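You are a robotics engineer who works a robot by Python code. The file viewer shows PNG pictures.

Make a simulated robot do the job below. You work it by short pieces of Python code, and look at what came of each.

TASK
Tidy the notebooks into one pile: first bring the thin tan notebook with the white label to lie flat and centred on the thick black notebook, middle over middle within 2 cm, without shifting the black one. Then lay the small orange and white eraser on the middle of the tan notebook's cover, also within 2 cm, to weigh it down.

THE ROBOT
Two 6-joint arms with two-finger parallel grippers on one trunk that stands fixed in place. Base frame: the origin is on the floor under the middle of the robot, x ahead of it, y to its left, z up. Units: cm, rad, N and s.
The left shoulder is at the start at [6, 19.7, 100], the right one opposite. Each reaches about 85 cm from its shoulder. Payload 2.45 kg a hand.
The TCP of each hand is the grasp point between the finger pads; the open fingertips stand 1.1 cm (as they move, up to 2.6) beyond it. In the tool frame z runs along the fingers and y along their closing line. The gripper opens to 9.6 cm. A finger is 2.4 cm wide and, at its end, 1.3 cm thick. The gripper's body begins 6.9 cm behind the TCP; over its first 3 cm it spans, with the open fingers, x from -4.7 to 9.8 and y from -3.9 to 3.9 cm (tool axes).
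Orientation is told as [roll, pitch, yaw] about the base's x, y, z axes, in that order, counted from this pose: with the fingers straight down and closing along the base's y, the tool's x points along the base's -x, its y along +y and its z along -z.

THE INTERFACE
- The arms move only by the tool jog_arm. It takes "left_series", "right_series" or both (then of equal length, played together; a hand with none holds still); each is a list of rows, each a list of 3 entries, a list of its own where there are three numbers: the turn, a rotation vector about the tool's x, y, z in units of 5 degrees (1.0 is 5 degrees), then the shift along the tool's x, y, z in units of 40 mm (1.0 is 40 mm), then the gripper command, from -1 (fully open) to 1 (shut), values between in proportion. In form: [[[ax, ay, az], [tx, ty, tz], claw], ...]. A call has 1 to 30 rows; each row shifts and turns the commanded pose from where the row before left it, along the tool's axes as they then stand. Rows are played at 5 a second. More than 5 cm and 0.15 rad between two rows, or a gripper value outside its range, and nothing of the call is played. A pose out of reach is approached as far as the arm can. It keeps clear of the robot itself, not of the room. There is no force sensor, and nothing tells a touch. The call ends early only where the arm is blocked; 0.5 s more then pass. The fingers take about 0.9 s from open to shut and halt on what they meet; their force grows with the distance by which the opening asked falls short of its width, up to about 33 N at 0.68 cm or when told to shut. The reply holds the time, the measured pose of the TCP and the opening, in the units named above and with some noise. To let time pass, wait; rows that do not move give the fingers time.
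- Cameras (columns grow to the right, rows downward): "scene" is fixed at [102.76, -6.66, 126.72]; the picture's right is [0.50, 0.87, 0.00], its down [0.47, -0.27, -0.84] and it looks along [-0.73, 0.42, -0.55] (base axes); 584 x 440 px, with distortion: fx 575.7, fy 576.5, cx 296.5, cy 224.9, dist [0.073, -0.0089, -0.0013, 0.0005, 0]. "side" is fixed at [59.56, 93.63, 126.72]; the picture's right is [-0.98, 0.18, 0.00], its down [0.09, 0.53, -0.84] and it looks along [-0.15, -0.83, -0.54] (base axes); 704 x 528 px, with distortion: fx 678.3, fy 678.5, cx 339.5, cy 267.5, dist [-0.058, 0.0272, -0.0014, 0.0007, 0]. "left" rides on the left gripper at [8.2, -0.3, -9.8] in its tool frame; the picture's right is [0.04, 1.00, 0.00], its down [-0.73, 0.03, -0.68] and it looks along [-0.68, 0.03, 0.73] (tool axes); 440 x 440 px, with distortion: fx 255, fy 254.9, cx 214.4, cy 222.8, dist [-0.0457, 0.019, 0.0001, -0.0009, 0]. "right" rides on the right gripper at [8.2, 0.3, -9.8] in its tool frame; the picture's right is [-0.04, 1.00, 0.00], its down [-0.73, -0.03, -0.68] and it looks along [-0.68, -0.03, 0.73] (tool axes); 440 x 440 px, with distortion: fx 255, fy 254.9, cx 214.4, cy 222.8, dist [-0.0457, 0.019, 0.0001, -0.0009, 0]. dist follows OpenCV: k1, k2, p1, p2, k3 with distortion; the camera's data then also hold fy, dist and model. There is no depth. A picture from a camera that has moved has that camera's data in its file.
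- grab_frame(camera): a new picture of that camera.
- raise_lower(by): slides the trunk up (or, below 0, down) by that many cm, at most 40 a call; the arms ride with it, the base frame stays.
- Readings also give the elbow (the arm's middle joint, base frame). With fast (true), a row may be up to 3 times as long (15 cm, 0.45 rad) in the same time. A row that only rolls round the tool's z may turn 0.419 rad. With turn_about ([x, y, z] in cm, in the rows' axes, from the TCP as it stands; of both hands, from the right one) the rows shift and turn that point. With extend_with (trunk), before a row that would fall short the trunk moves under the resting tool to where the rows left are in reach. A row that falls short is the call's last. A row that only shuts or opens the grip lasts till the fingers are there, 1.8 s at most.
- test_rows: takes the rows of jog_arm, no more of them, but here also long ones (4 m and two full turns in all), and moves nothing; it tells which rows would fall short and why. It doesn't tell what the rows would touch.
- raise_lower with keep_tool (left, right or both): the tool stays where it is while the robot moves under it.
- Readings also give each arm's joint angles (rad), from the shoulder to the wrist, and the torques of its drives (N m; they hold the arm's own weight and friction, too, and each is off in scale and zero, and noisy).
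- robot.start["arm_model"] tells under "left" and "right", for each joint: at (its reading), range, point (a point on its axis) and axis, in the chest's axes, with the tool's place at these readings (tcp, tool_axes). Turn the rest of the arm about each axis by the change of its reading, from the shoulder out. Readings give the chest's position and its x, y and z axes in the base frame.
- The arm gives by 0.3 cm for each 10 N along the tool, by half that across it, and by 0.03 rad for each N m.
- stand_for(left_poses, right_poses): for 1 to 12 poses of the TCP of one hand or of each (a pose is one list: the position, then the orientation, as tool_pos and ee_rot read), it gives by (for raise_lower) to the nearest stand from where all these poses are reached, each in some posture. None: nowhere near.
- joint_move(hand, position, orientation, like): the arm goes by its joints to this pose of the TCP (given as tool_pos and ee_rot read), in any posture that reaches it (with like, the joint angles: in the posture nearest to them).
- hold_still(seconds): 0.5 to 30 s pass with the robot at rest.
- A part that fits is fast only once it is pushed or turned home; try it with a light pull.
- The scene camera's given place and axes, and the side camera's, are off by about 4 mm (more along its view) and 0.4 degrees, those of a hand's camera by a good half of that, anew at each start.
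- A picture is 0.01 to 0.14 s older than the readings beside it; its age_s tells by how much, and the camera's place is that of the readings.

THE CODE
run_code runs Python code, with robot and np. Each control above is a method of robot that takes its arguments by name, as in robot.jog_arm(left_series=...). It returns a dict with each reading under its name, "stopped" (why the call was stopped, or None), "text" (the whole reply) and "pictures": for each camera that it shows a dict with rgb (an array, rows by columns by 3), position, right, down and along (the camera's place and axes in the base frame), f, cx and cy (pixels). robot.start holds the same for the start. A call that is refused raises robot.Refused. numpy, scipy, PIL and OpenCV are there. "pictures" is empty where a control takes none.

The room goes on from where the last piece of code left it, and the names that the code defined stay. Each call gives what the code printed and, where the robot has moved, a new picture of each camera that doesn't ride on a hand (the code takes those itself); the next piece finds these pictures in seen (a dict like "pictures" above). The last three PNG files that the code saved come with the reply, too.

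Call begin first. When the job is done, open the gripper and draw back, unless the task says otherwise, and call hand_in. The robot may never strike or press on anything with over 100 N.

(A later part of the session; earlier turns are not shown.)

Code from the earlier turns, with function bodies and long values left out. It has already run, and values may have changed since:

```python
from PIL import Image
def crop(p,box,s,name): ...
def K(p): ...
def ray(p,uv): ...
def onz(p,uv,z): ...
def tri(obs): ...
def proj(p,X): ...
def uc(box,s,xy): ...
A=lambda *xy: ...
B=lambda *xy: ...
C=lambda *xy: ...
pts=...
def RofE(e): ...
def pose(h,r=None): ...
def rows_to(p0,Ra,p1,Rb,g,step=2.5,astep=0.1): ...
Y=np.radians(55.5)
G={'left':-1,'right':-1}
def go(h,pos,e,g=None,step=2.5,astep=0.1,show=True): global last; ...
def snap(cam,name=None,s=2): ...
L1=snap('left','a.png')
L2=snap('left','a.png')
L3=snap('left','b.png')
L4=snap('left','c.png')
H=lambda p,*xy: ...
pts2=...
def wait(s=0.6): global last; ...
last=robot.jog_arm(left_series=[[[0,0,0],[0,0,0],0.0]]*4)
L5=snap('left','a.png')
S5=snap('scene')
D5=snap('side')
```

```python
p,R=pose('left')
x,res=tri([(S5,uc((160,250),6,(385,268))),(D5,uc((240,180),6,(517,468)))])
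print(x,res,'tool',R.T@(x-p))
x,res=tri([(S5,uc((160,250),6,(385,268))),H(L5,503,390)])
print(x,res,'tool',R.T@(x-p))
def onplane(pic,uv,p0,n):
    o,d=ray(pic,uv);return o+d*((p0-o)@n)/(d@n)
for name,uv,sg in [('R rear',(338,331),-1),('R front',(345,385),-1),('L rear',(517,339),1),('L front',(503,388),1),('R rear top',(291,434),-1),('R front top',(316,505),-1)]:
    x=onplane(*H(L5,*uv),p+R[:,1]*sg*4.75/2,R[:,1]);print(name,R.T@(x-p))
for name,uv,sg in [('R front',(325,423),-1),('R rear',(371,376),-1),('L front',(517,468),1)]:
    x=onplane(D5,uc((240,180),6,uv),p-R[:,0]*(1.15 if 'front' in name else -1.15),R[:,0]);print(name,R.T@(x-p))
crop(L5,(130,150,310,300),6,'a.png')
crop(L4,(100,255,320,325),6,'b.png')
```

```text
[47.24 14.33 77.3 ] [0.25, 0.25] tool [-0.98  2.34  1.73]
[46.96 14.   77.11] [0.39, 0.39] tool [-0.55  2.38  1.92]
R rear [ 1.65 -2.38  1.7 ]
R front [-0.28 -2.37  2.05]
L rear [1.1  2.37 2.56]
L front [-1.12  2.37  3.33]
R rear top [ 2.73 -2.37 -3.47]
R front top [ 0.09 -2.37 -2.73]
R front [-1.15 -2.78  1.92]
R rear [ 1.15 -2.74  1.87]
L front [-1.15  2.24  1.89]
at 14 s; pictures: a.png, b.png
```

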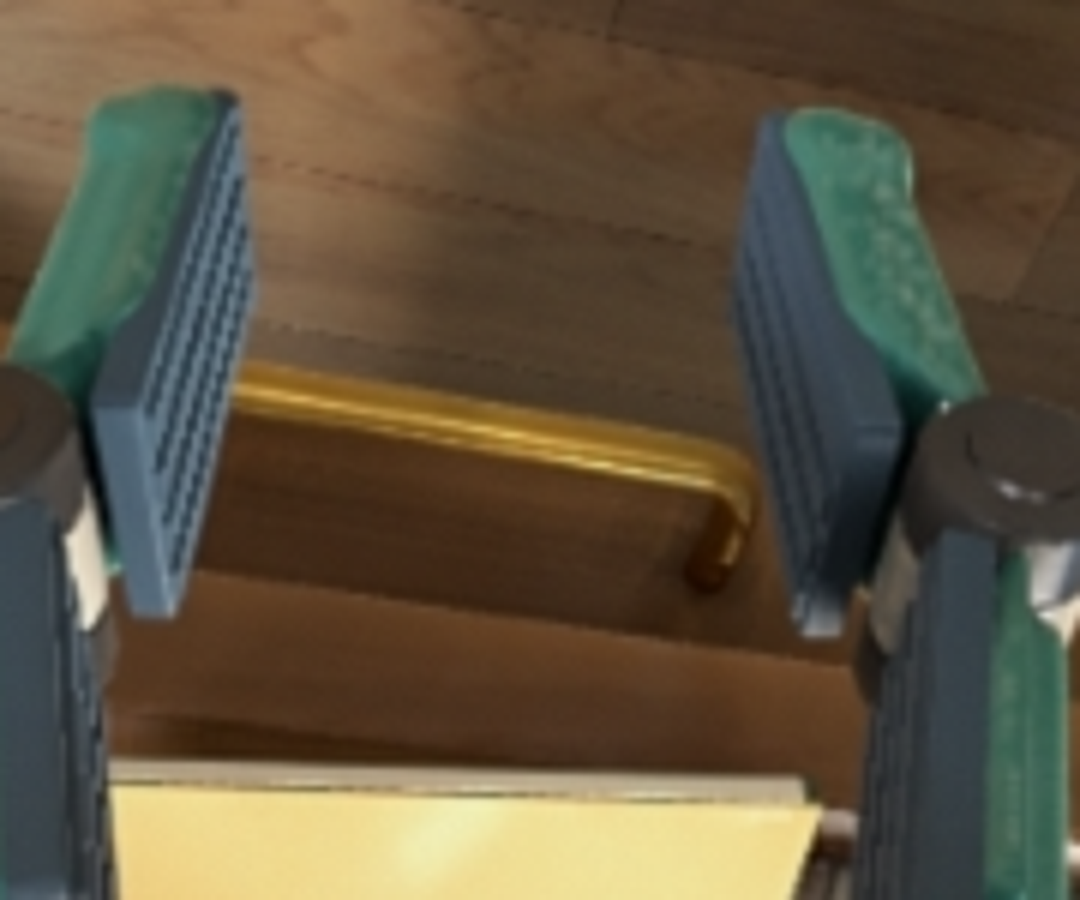

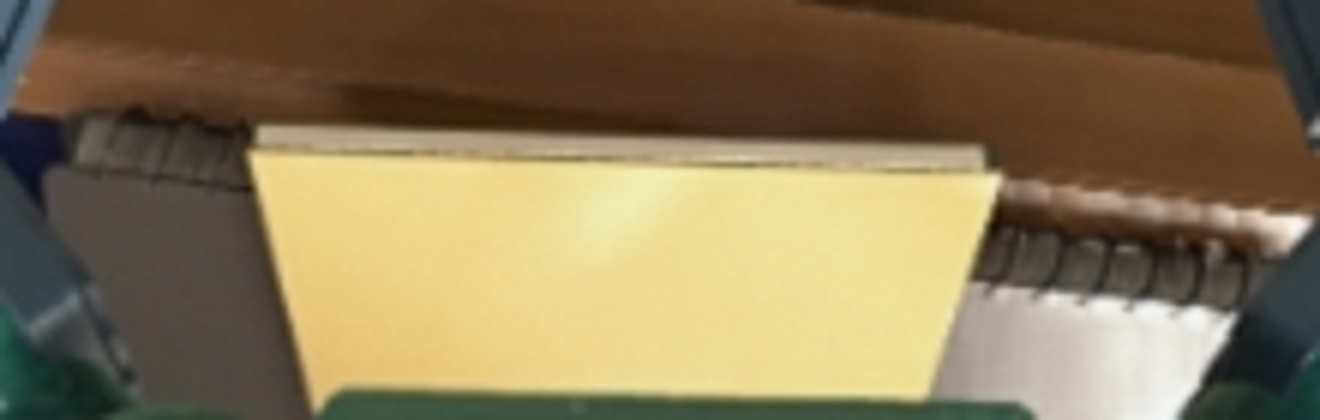

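```python
p,R=pose('left')
for name,pic,uv,xx in [('open R rear',L4,(238,358),1.15),('open L rear',L4,(615,371),1.15),('half R rear',L5,(338,331),1.15),('half L rear',L5,(517,339),1.15),
    ('open R front',L4,(256,421),-1.15),('open L front',L4,(592,432),-1.15),('half R front',L5,(345,394),-1.15),('half L front',L5,(503,396),-1.15)]:
    x=onplane(*H(pic,*uv),p+R[:,0]*xx,R[:,0]);print(name,R.T@(x-p))
Y=np.radians(54.9)
dv=np.array([np.cos(Y),np.sin(Y),0]);lv=np.array([-np.sin(Y),np.cos(Y),0])
mid=np.array([54.46,20.05,0])
def goto(h,pos,e,g=None,step=2.0,n=2,tol=0.08):
    go(h,pos,e,g,step,show=False);wait(0.5)
    for i in range(n):
        if np.linalg.norm(pose(h)[0]-pos)<tol: break
        go(h,pos,e,show=False);wait(0.5)
    print(h,last['t'],last[h+'_tool_pos'],last[h+'_ee_rot'],last[h+'_finger_gap'])
st=mid-dv*2.2+lv*0.7+[0,0,78.7]
goto('left',st,[0,0,Y],step=1.2)
print(st)
L6=snap('left');S6=snap('scene');D6=snap('side')
crop(L6,(120,130,320,280),5,'a.png')
crop(S6,(230,260,370,390),7,'b.png');crop(D6,(220,230,350,340),7,'c.png')
```

```text
open R rear [ 1.15 -4.8   1.01]
open L rear [1.15 4.68 1.02]
half R rear [ 1.15 -2.53  2.57]
half L rear [1.15 2.36 2.49]
open R front [-1.15 -4.86  1.32]
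open L front [-1.15  4.74  1.3 ]
half R front [-1.15 -2.53  2.79]
half L front [-1.15  2.34  2.95]
left 16.3 [52.64, 18.58, 78.72] [0.003, 0.007, 0.959] 4.75
[52.62 18.65 78.7 ]
at 16 s; pictures: scene, side, a.png, b.png, c.png
```

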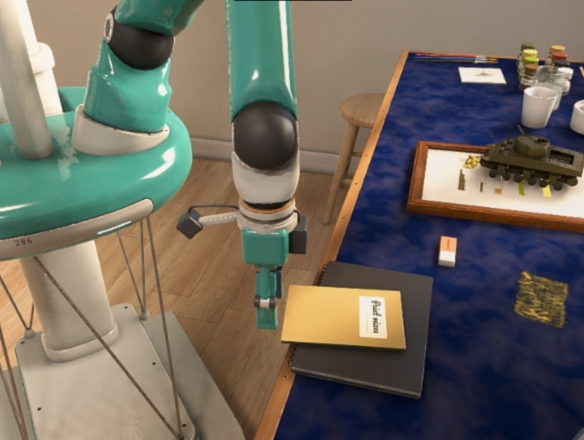

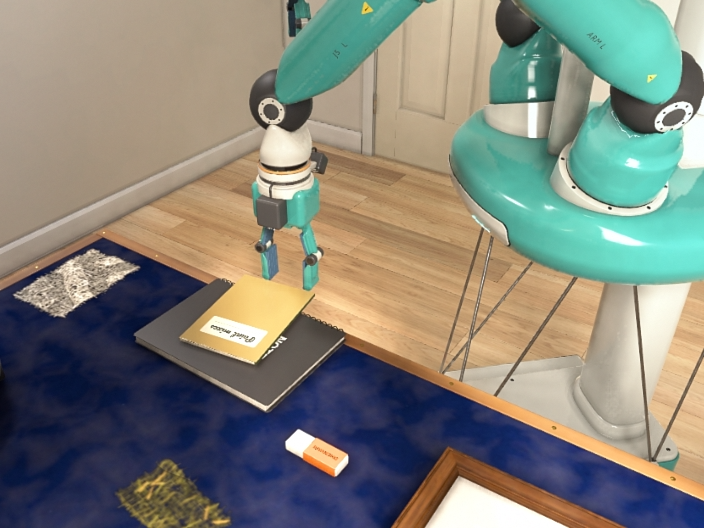

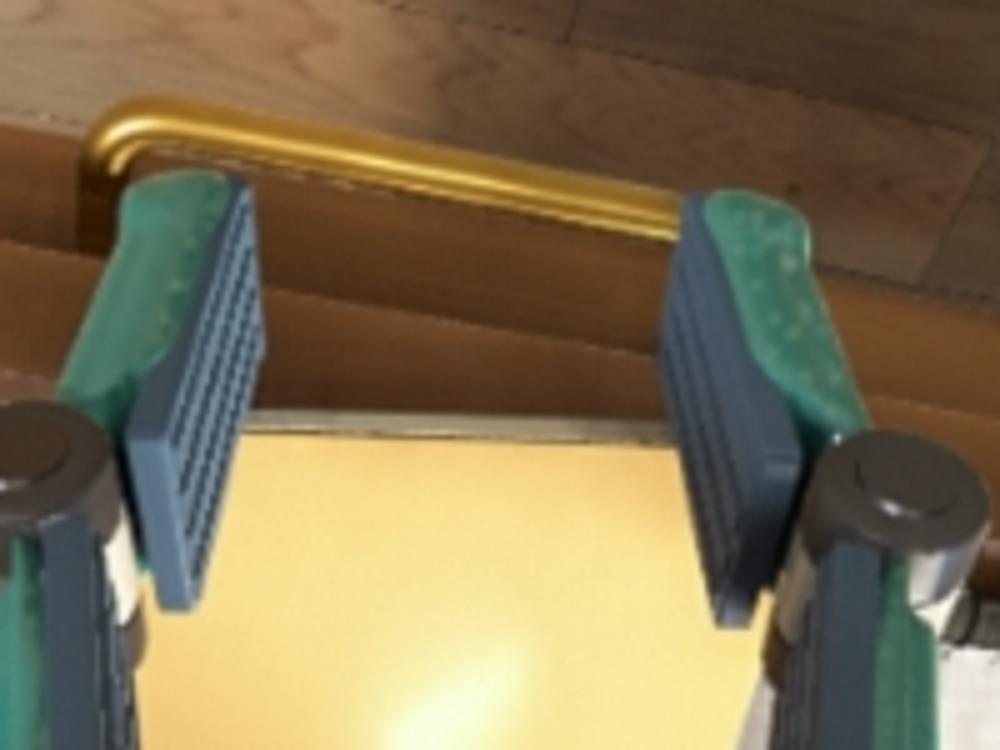

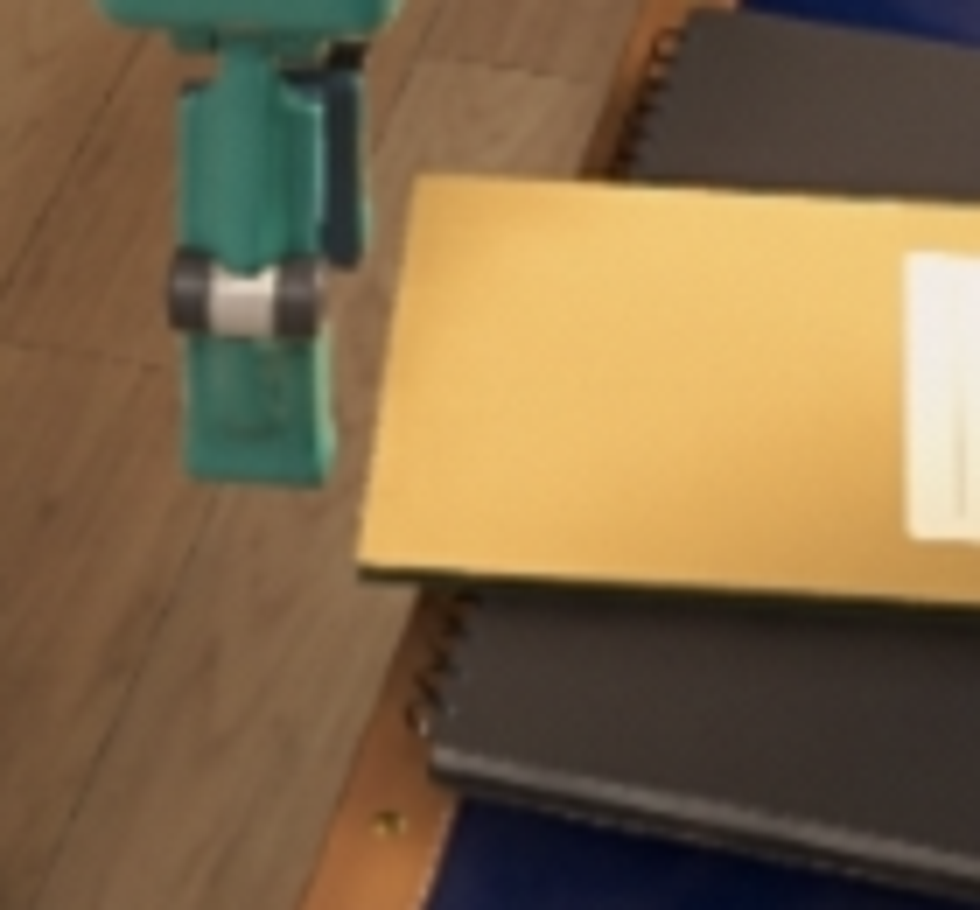

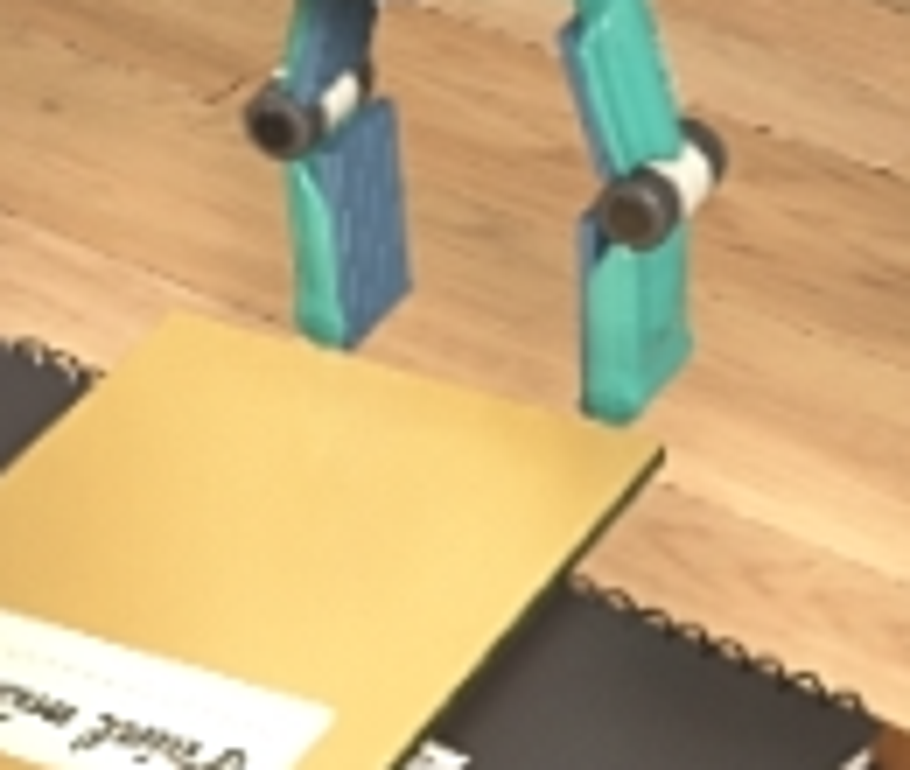

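```python
pd=np.array([np.cos(np.radians(62)),np.sin(np.radians(62)),0])
t1=st+dv*1.0+pd*1.4+[0,0,0.05]
go('left',t1,[0,0,Y],step=0.2);wait()
print(t1,last['left_tool_pos'],last['left_ee_rot'])
L7=snap('left');S7=snap('scene');D7=snap('side')
crop(L7,(100,130,340,300),4,'a.png')
crop(S7,(260,220,480,420),5,'b.png');crop(D7,(220,230,350,340),7,'c.png')
```

```text
left 19.2 [53.9, 20.72, 78.6] [-0.005, -0.003, 0.96] 4.75
[53.85 20.71 78.75] [53.91, 20.71, 78.6] [-0.006, -0.004, 0.957]
at 20 s; pictures: scene, side, a.png, b.png, c.png
```

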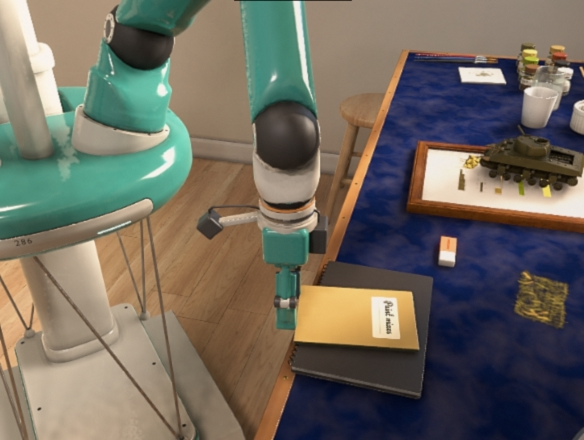

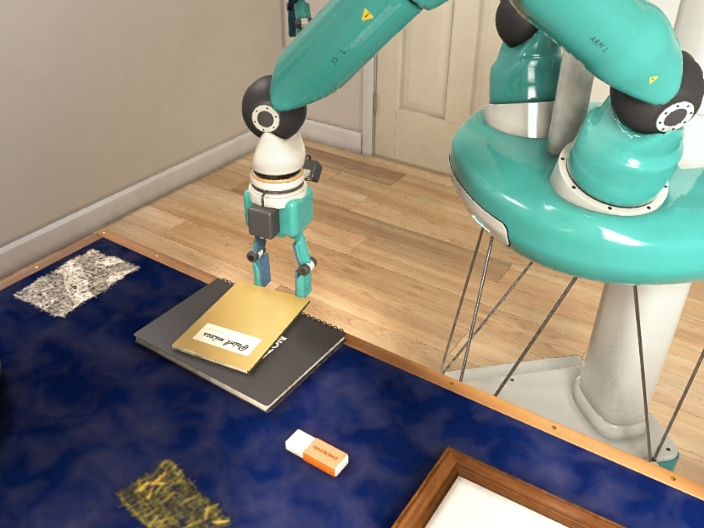

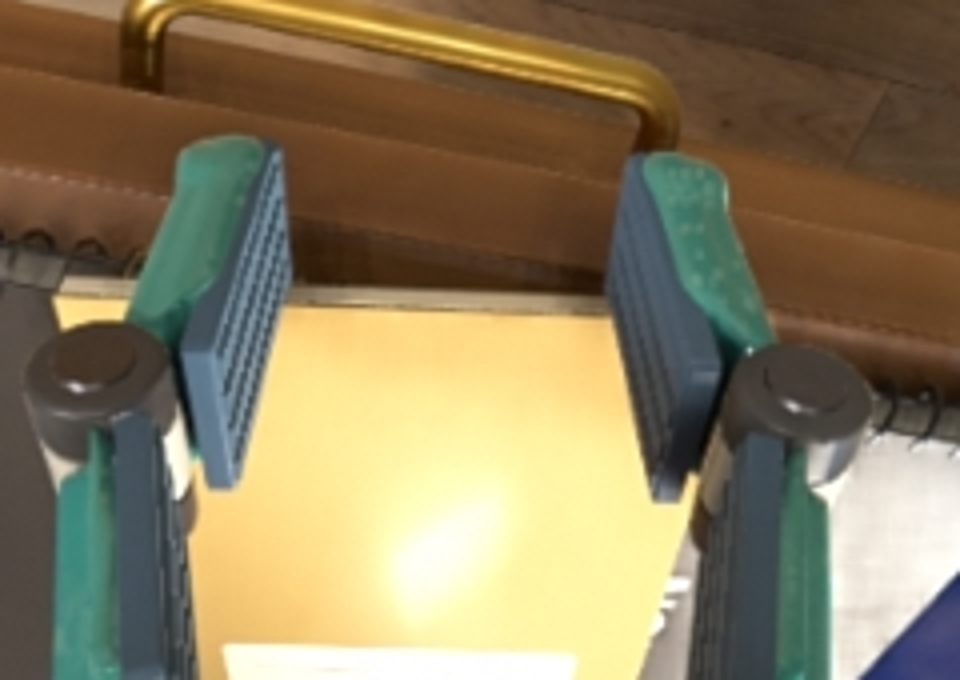

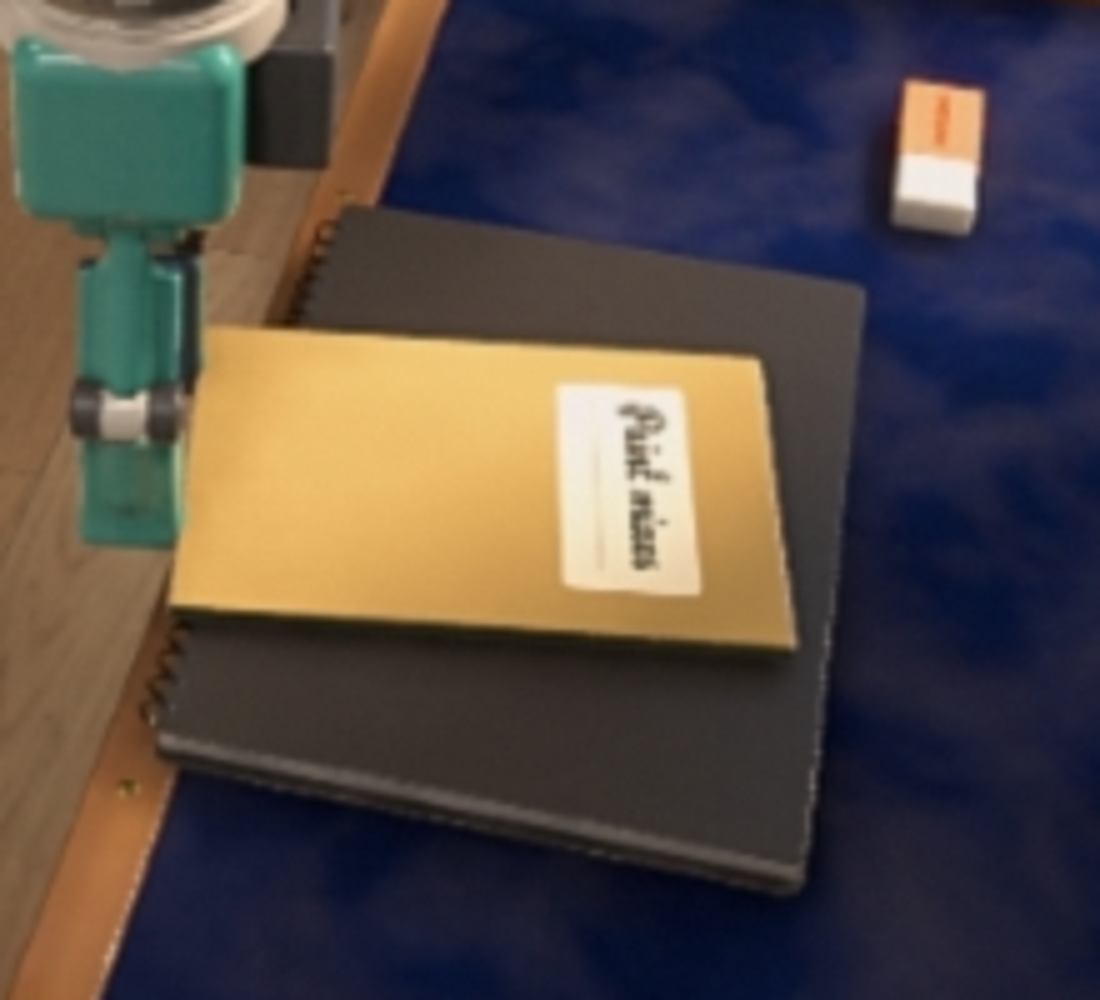

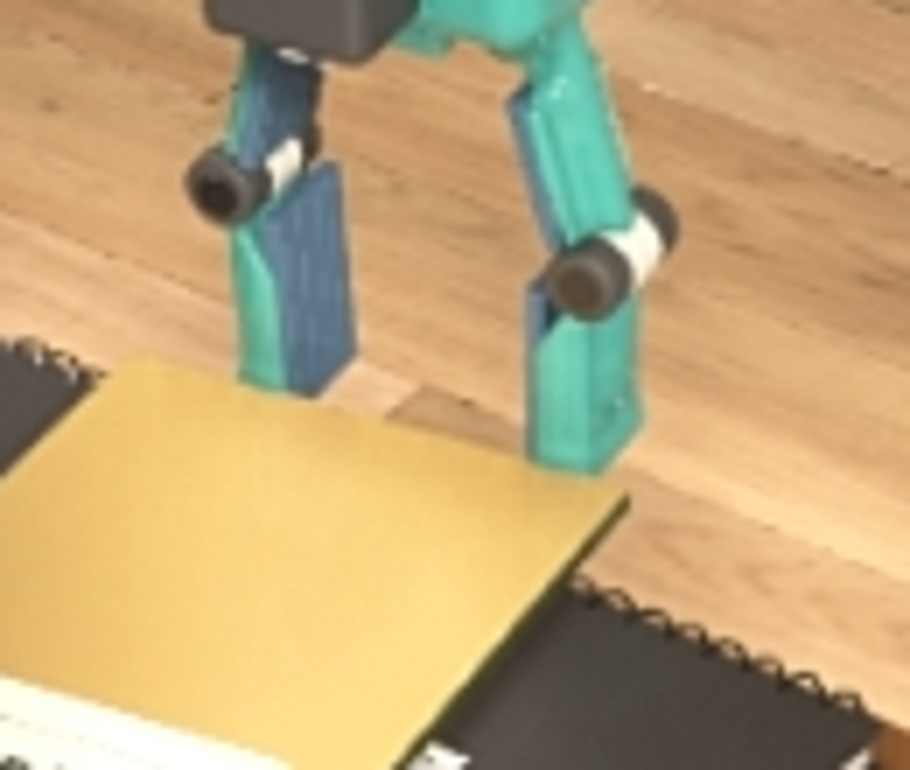

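```python
b=t1-dv*0.5; b[2]=78.7
go('left',b,[0,0,Y],step=0.3);wait(0.5)
b[2]=79.05
goto('left',b,[0,0,Y],step=0.3)
t2=t1+pd*0.6; t2[2]=79.05
go('left',t2,[0,0,Y],step=0.15);wait()
print(t2,last['left_tool_pos'],last['left_ee_rot'])
L8=snap('left');S8=snap('scene');D8=snap('side')
crop(L8,(100,130,340,300),4,'a.png')
crop(S8,(260,220,480,420),5,'b.png');crop(D8,(220,230,350,340),7,'c.png')
```

```text
left 20.5 [53.6, 20.32, 78.81] [0.004, -0.002, 0.958] 4.75
left 24.1 [53.61, 20.26, 79.21] [0.005, 0.001, 0.958] 4.75
left 26.1 [54.16, 21.29, 78.95] [-0.003, 0.0, 0.957] 4.75
[54.14 21.24 79.05] [54.15, 21.29, 78.92] [-0.003, 0.0, 0.957]
at 27 s; pictures: scene, side, a.png, b.png, c.png
```

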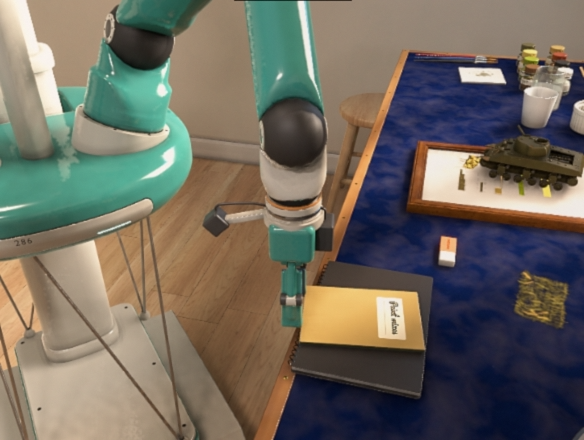

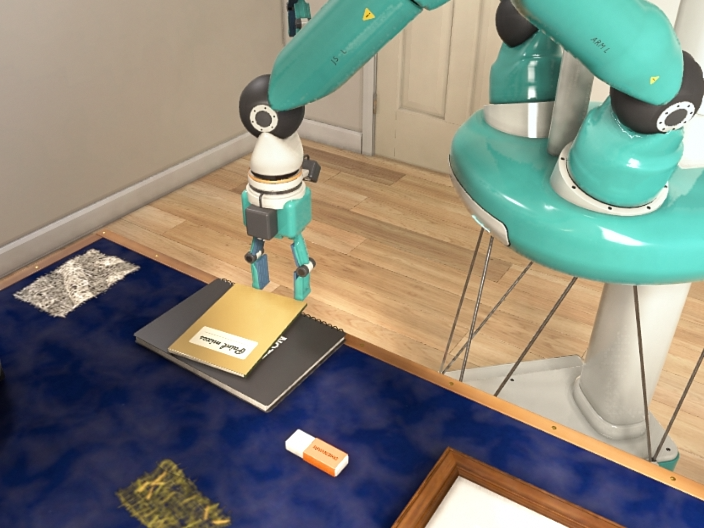

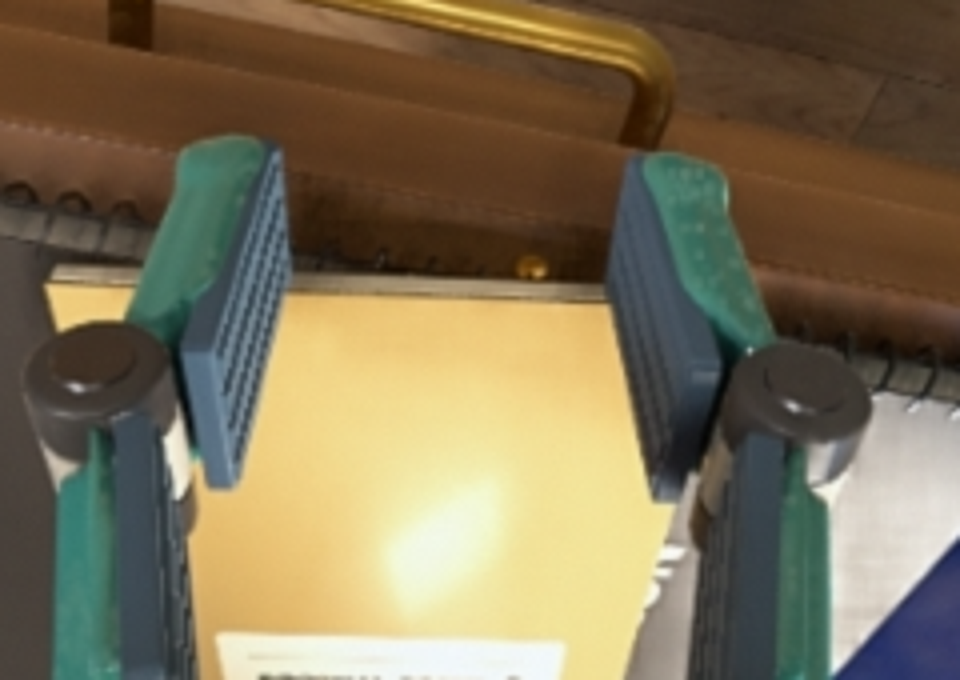

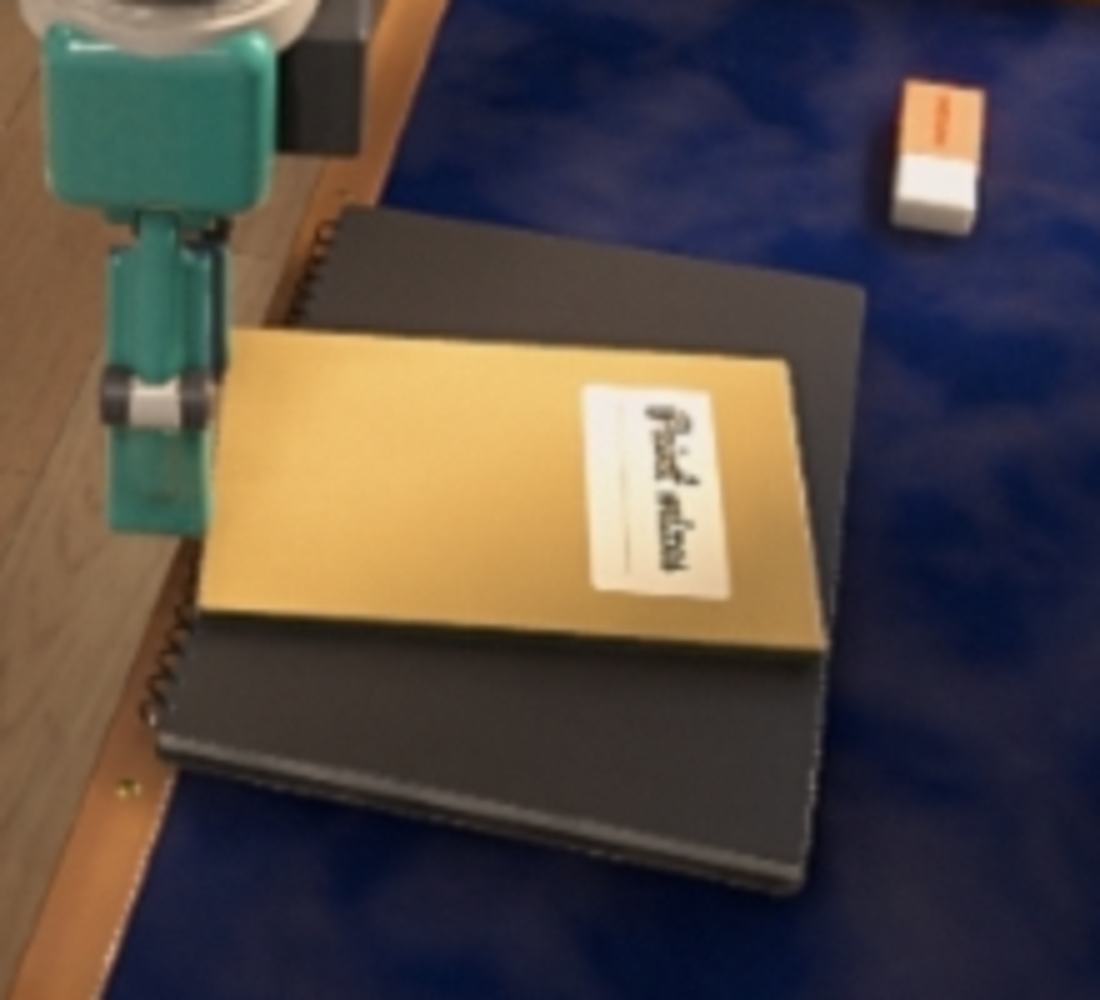

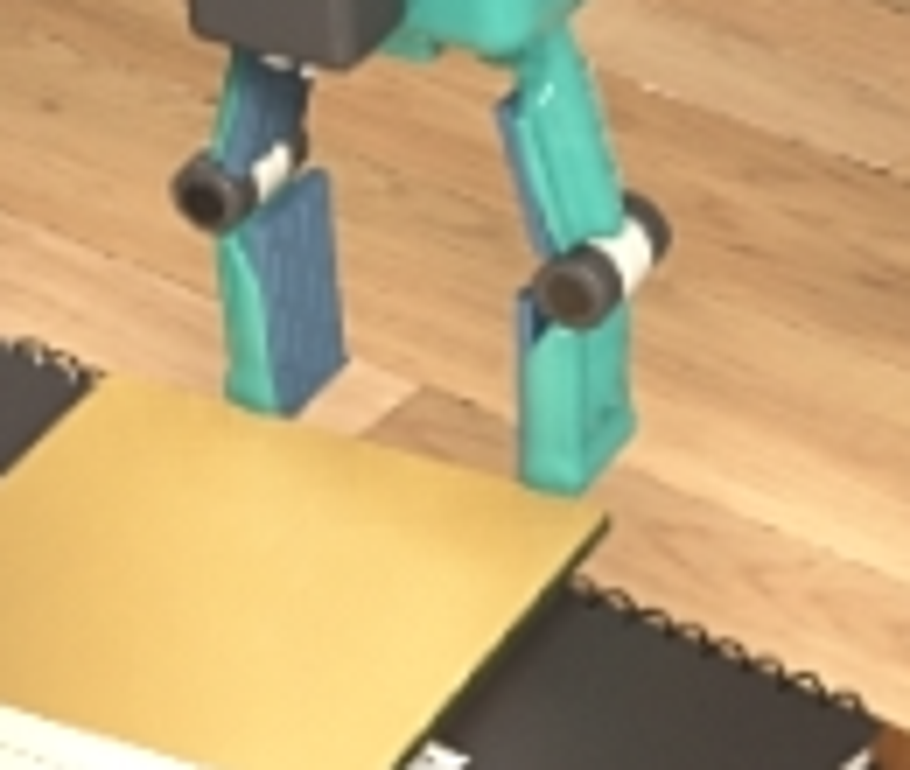

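```python
p,R=pose('left')
t3=p+pd*0.5+[0,0,0.12]
go('left',t3,last['left_ee_rot'],step=0.13);wait()
print(t3,last['left_tool_pos'],last['left_ee_rot'],last['left_joint torques'])
L9=snap('left');S9=snap('scene');D9=snap('side')
crop(L9,(100,130,340,300),4,'a.png')
crop(S9,(260,220,480,420),5,'b.png');crop(D9,(120,260,370,490),4,'c.png')
```

```text
left 27.8 [54.15, 21.67, 79.09] [-0.003, 0.0, 0.962] 4.75
[54.38 21.73 79.04] [54.16, 21.67, 79.11] [-0.003, 0.0, 0.962] [-6.61, -17.16, 0.0, -4.61, 0.03, -0.11, 0.09]
at 28 s; pictures: scene, side, a.png, b.png, c.png
```

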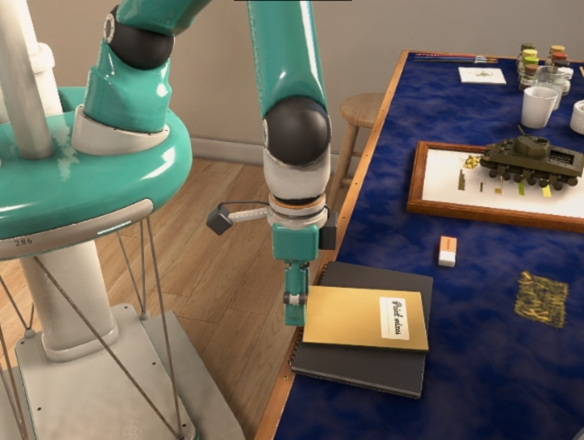

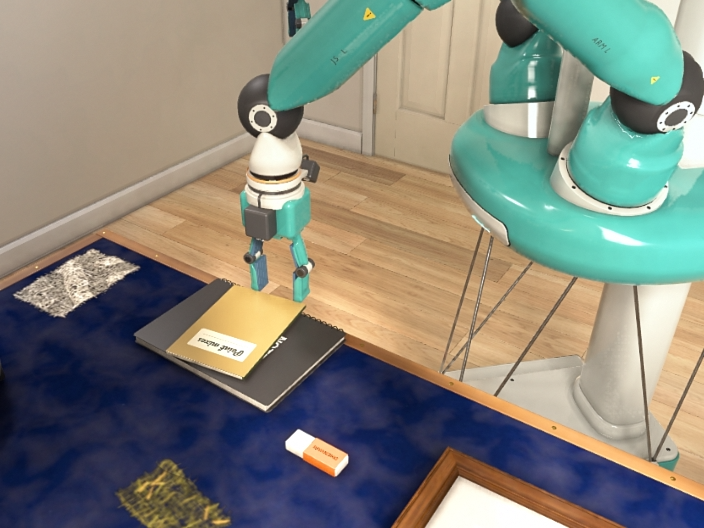

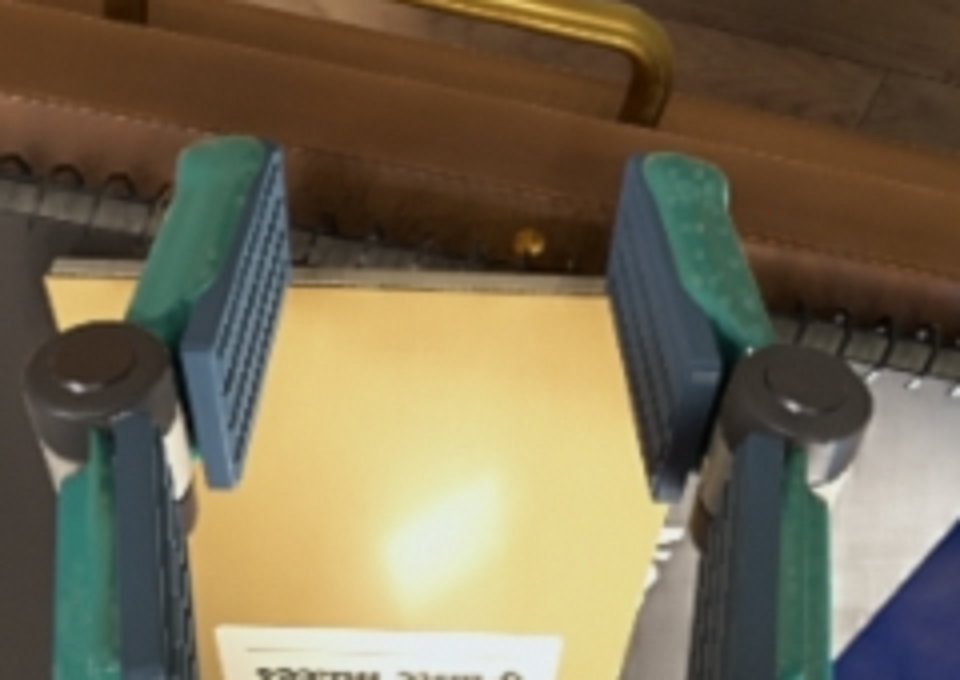

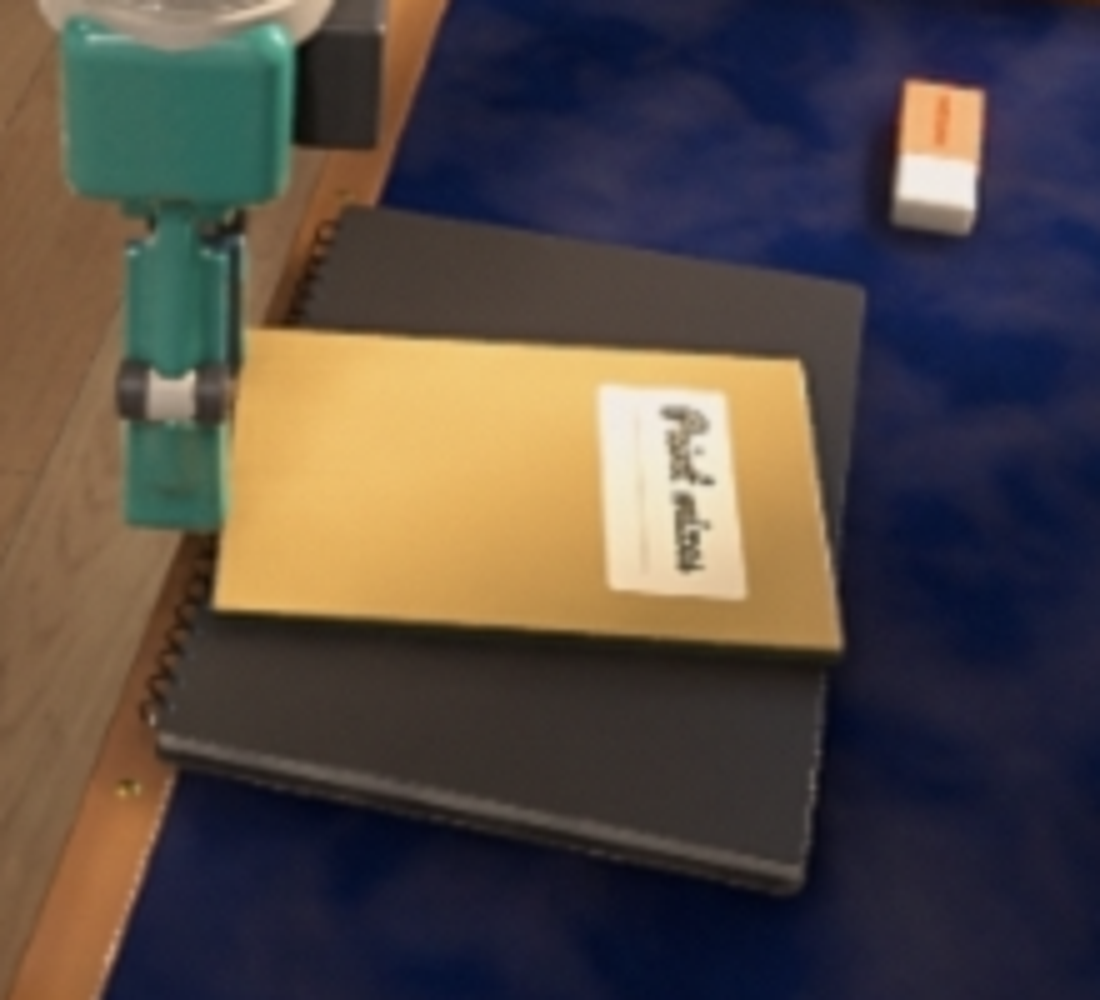

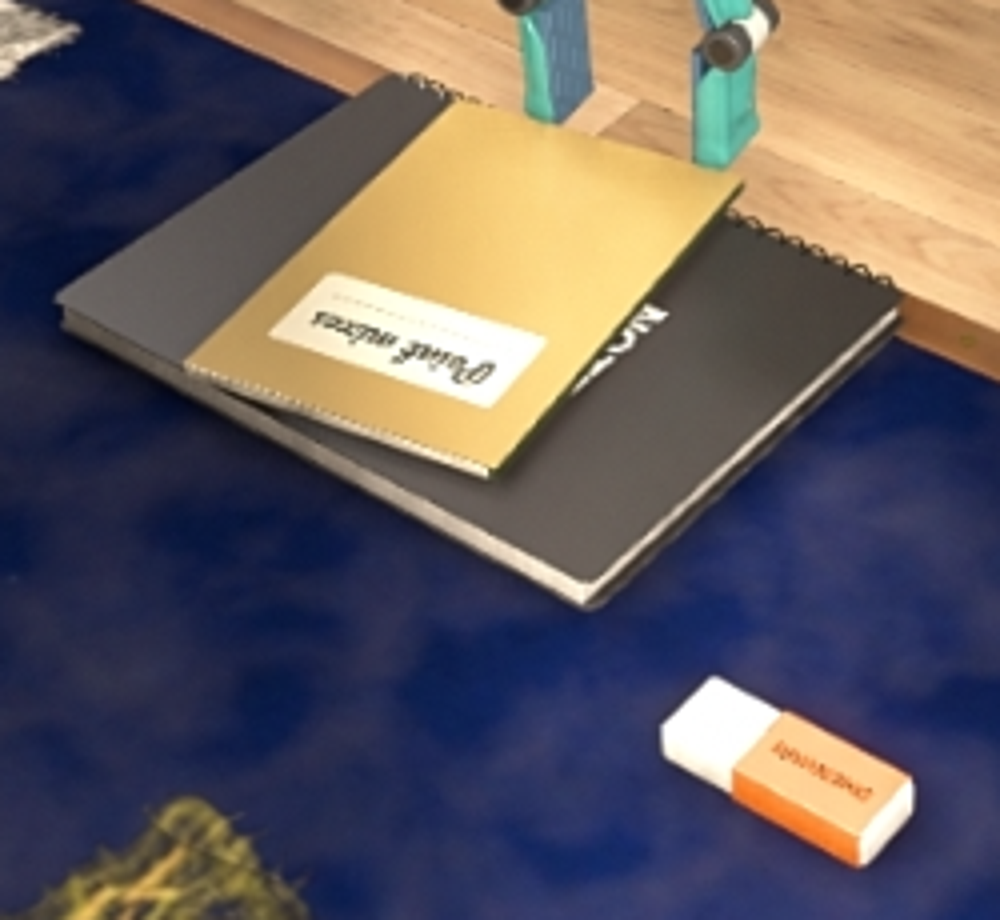

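```python
As=lambda pic,*xy:(pic,uc((260,220),5,xy))
Bs=lambda pic,*xy:(pic,uc((120,260),4,xy))
tc=np.array([tri([As(S9,*a),Bs(D9,*b)])[0] for a,b in [((247,328),(744,182)),((213,609),(455,100)),((845,649),(183,362)),((802,361),(492,469))]])
bc=np.array([tri(v[:2])[0] for k,v in pts.items() if k.startswith('blk')])
print(tc,tc.mean(0),bc.mean(0),bc.mean(0)-tc.mean(0))
rem=(bc.mean(0)-tc.mean(0))@dv; print('remaining',rem)
p,R=pose('left')
t4=p+pd*min(max(rem-0.1,0),0.6)+[0,0,-0.04]
go('left',t4,last['left_ee_rot'],step=0.13);wait()
p,R=pose('left')
go('left',p-dv*1.0+[0,0,0.4],[0,0,Y],step=0.4)
go('left',p-dv*1.0+[0,0,8],[0,0,Y],step=2)
go('left',[58.5,26.5,90],[0,0,Y],g=-1);wait()
L10=snap('left','a.png');S10=snap('scene');D10=snap('side')
crop(S10,(260,220,480,420),5,'b.png');crop(D10,(120,260,370,490),4,'c.png')
```

```text
[[51.42 25.03 77.36]
 [60.09 18.92 77.4 ]
 [68.4  31.15 77.39]
 [59.9  37.1  77.38]] [59.95 28.05 77.38] [59.96 28.67 76.77] [ 0.01  0.62 -0.61]
remaining 0.5164026008682613
left 29.4 [54.44, 22.11, 78.97] [-0.003, 0.001, 0.961] 4.75
left 31.1 [53.96, 21.4, 79.4] [-0.004, -0.001, 0.958] 4.75
left 32.2 [53.88, 20.92, 86.98] [0.005, 0.0, 0.958] 4.75
left 33.5 [58.66, 26.69, 90.16] [-0.004, 0.006, 0.96] 9.57
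at 34 s; pictures: scene, side, a.png, b.png, c.png
```

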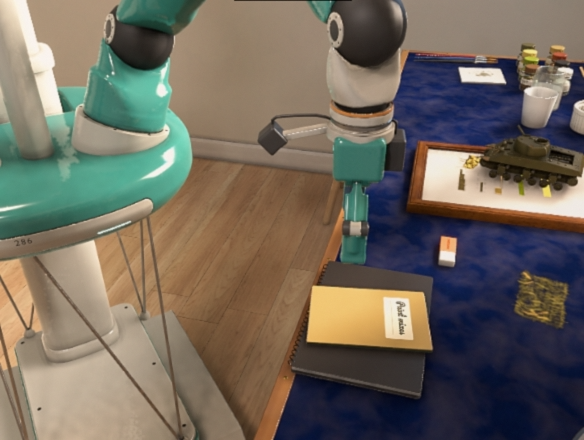

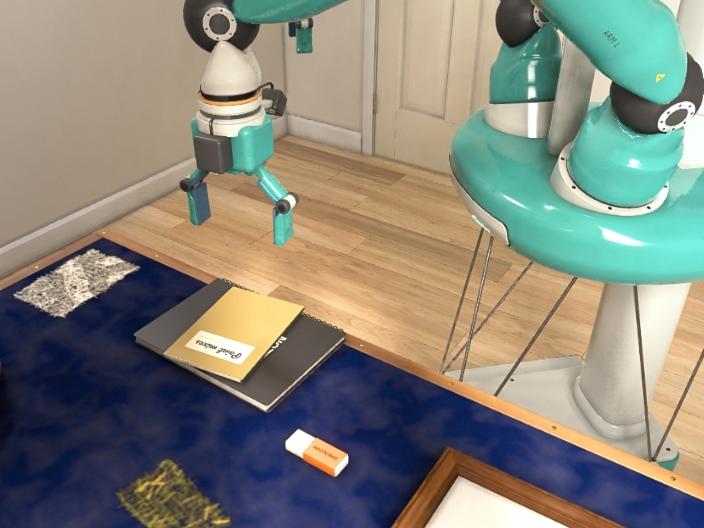

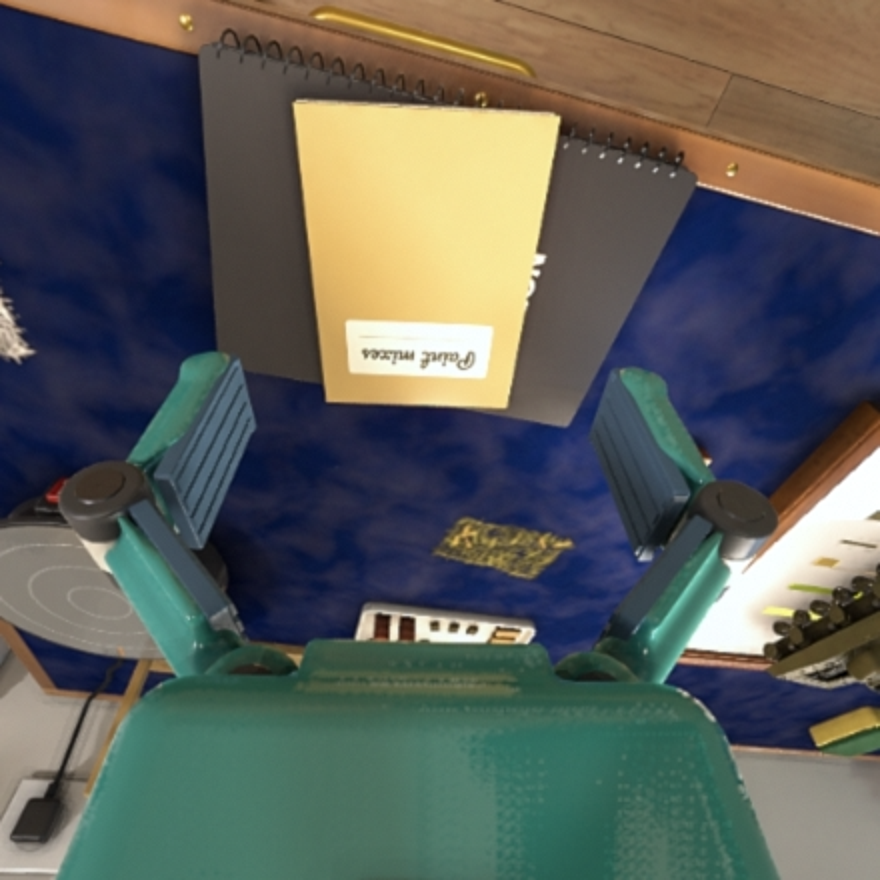

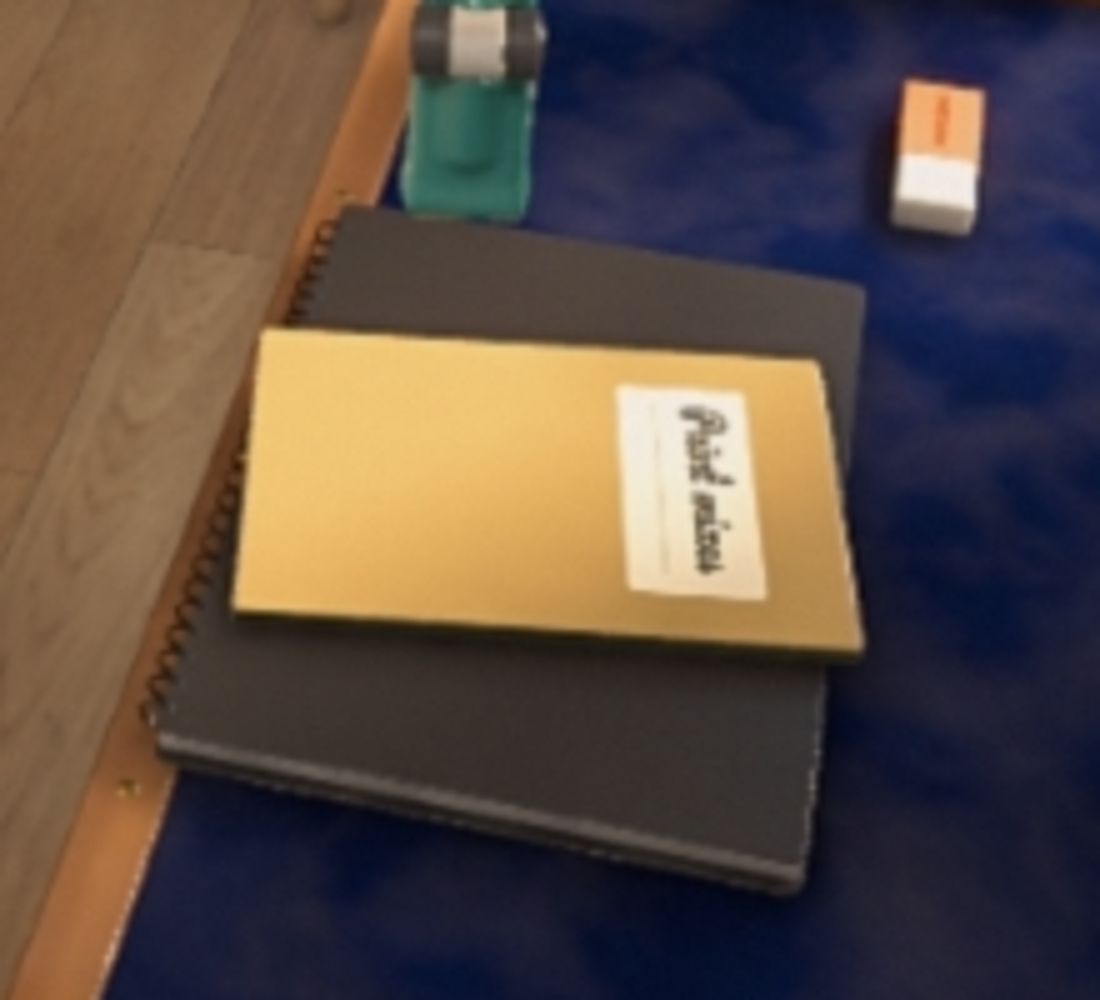

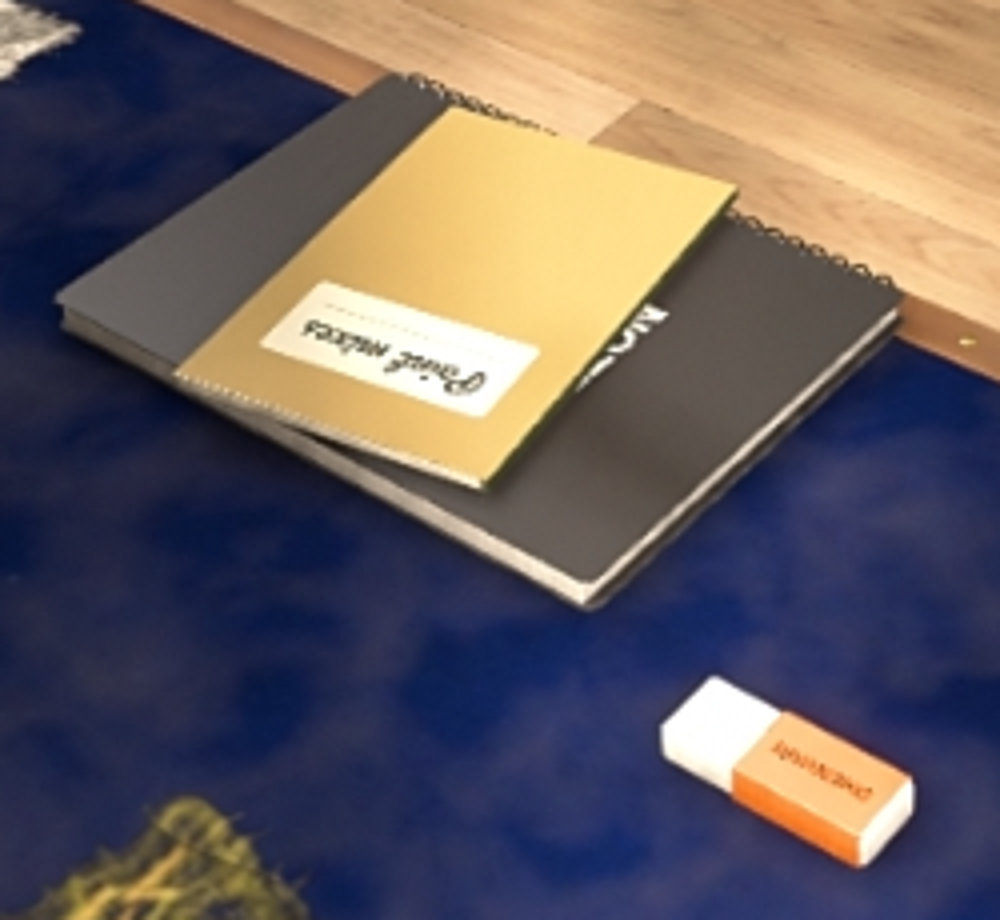

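```python
tc=np.array([tri([As(S10,*a),Bs(D10,*b)])[0] for a,b in [((265,328),(738,188)),((232,609),(449,108)),((865,650),(174,371)),((820,362),(485,479))]])
print(tc,tc.mean(0),bc.mean(0))
th=np.array([onz(*H(L10,*uv),76.75) for uv in [(292,103),(561,116),(508,408),(326,402)]]);print(th,th.mean(0))
YE=np.radians(-45)
p,R=pose('left')
E=np.array([53.5,47.9,88])
rows=rows_to(p,R,E,RofE([0,0,YE]),-1)+rows_to(E,RofE([0,0,YE]),E-[0,0,10.2],RofE([0,0,YE]),-1)
t=robot.test_rows(left_series=rows)['text'];print(t)
if 'every row' in t:
    go('left',[53.5,47.9,90],[0,0,YE]);wait()
    E1=snap('left','a.png')
    go('left',[53.5,47.9,82.5],[0,0,YE],g=0.0);wait()
    E2=snap('left','b.png')
```

```text
[[51.68 25.42 77.41]
 [60.3  19.32 77.38]
 [68.64 31.53 77.39]
 [60.13 37.49 77.37]] [60.19 28.44 77.39] [59.96 28.67 76.77]
[[60.31 19.54 76.75]
 [51.74 25.55 76.75]
 [60.13 37.48 76.75]
 [68.71 31.46 76.75]] [60.22 28.51 76.75]
every row is in reach
left 38.3 [53.36, 48.04, 90.13] [0.004, 0.004, -0.787] 9.57
left 40.2 [53.51, 47.71, 82.38] [-0.003, -0.005, -0.786] 4.83
at 41 s; pictures: scene, side, a.png, b.png
```

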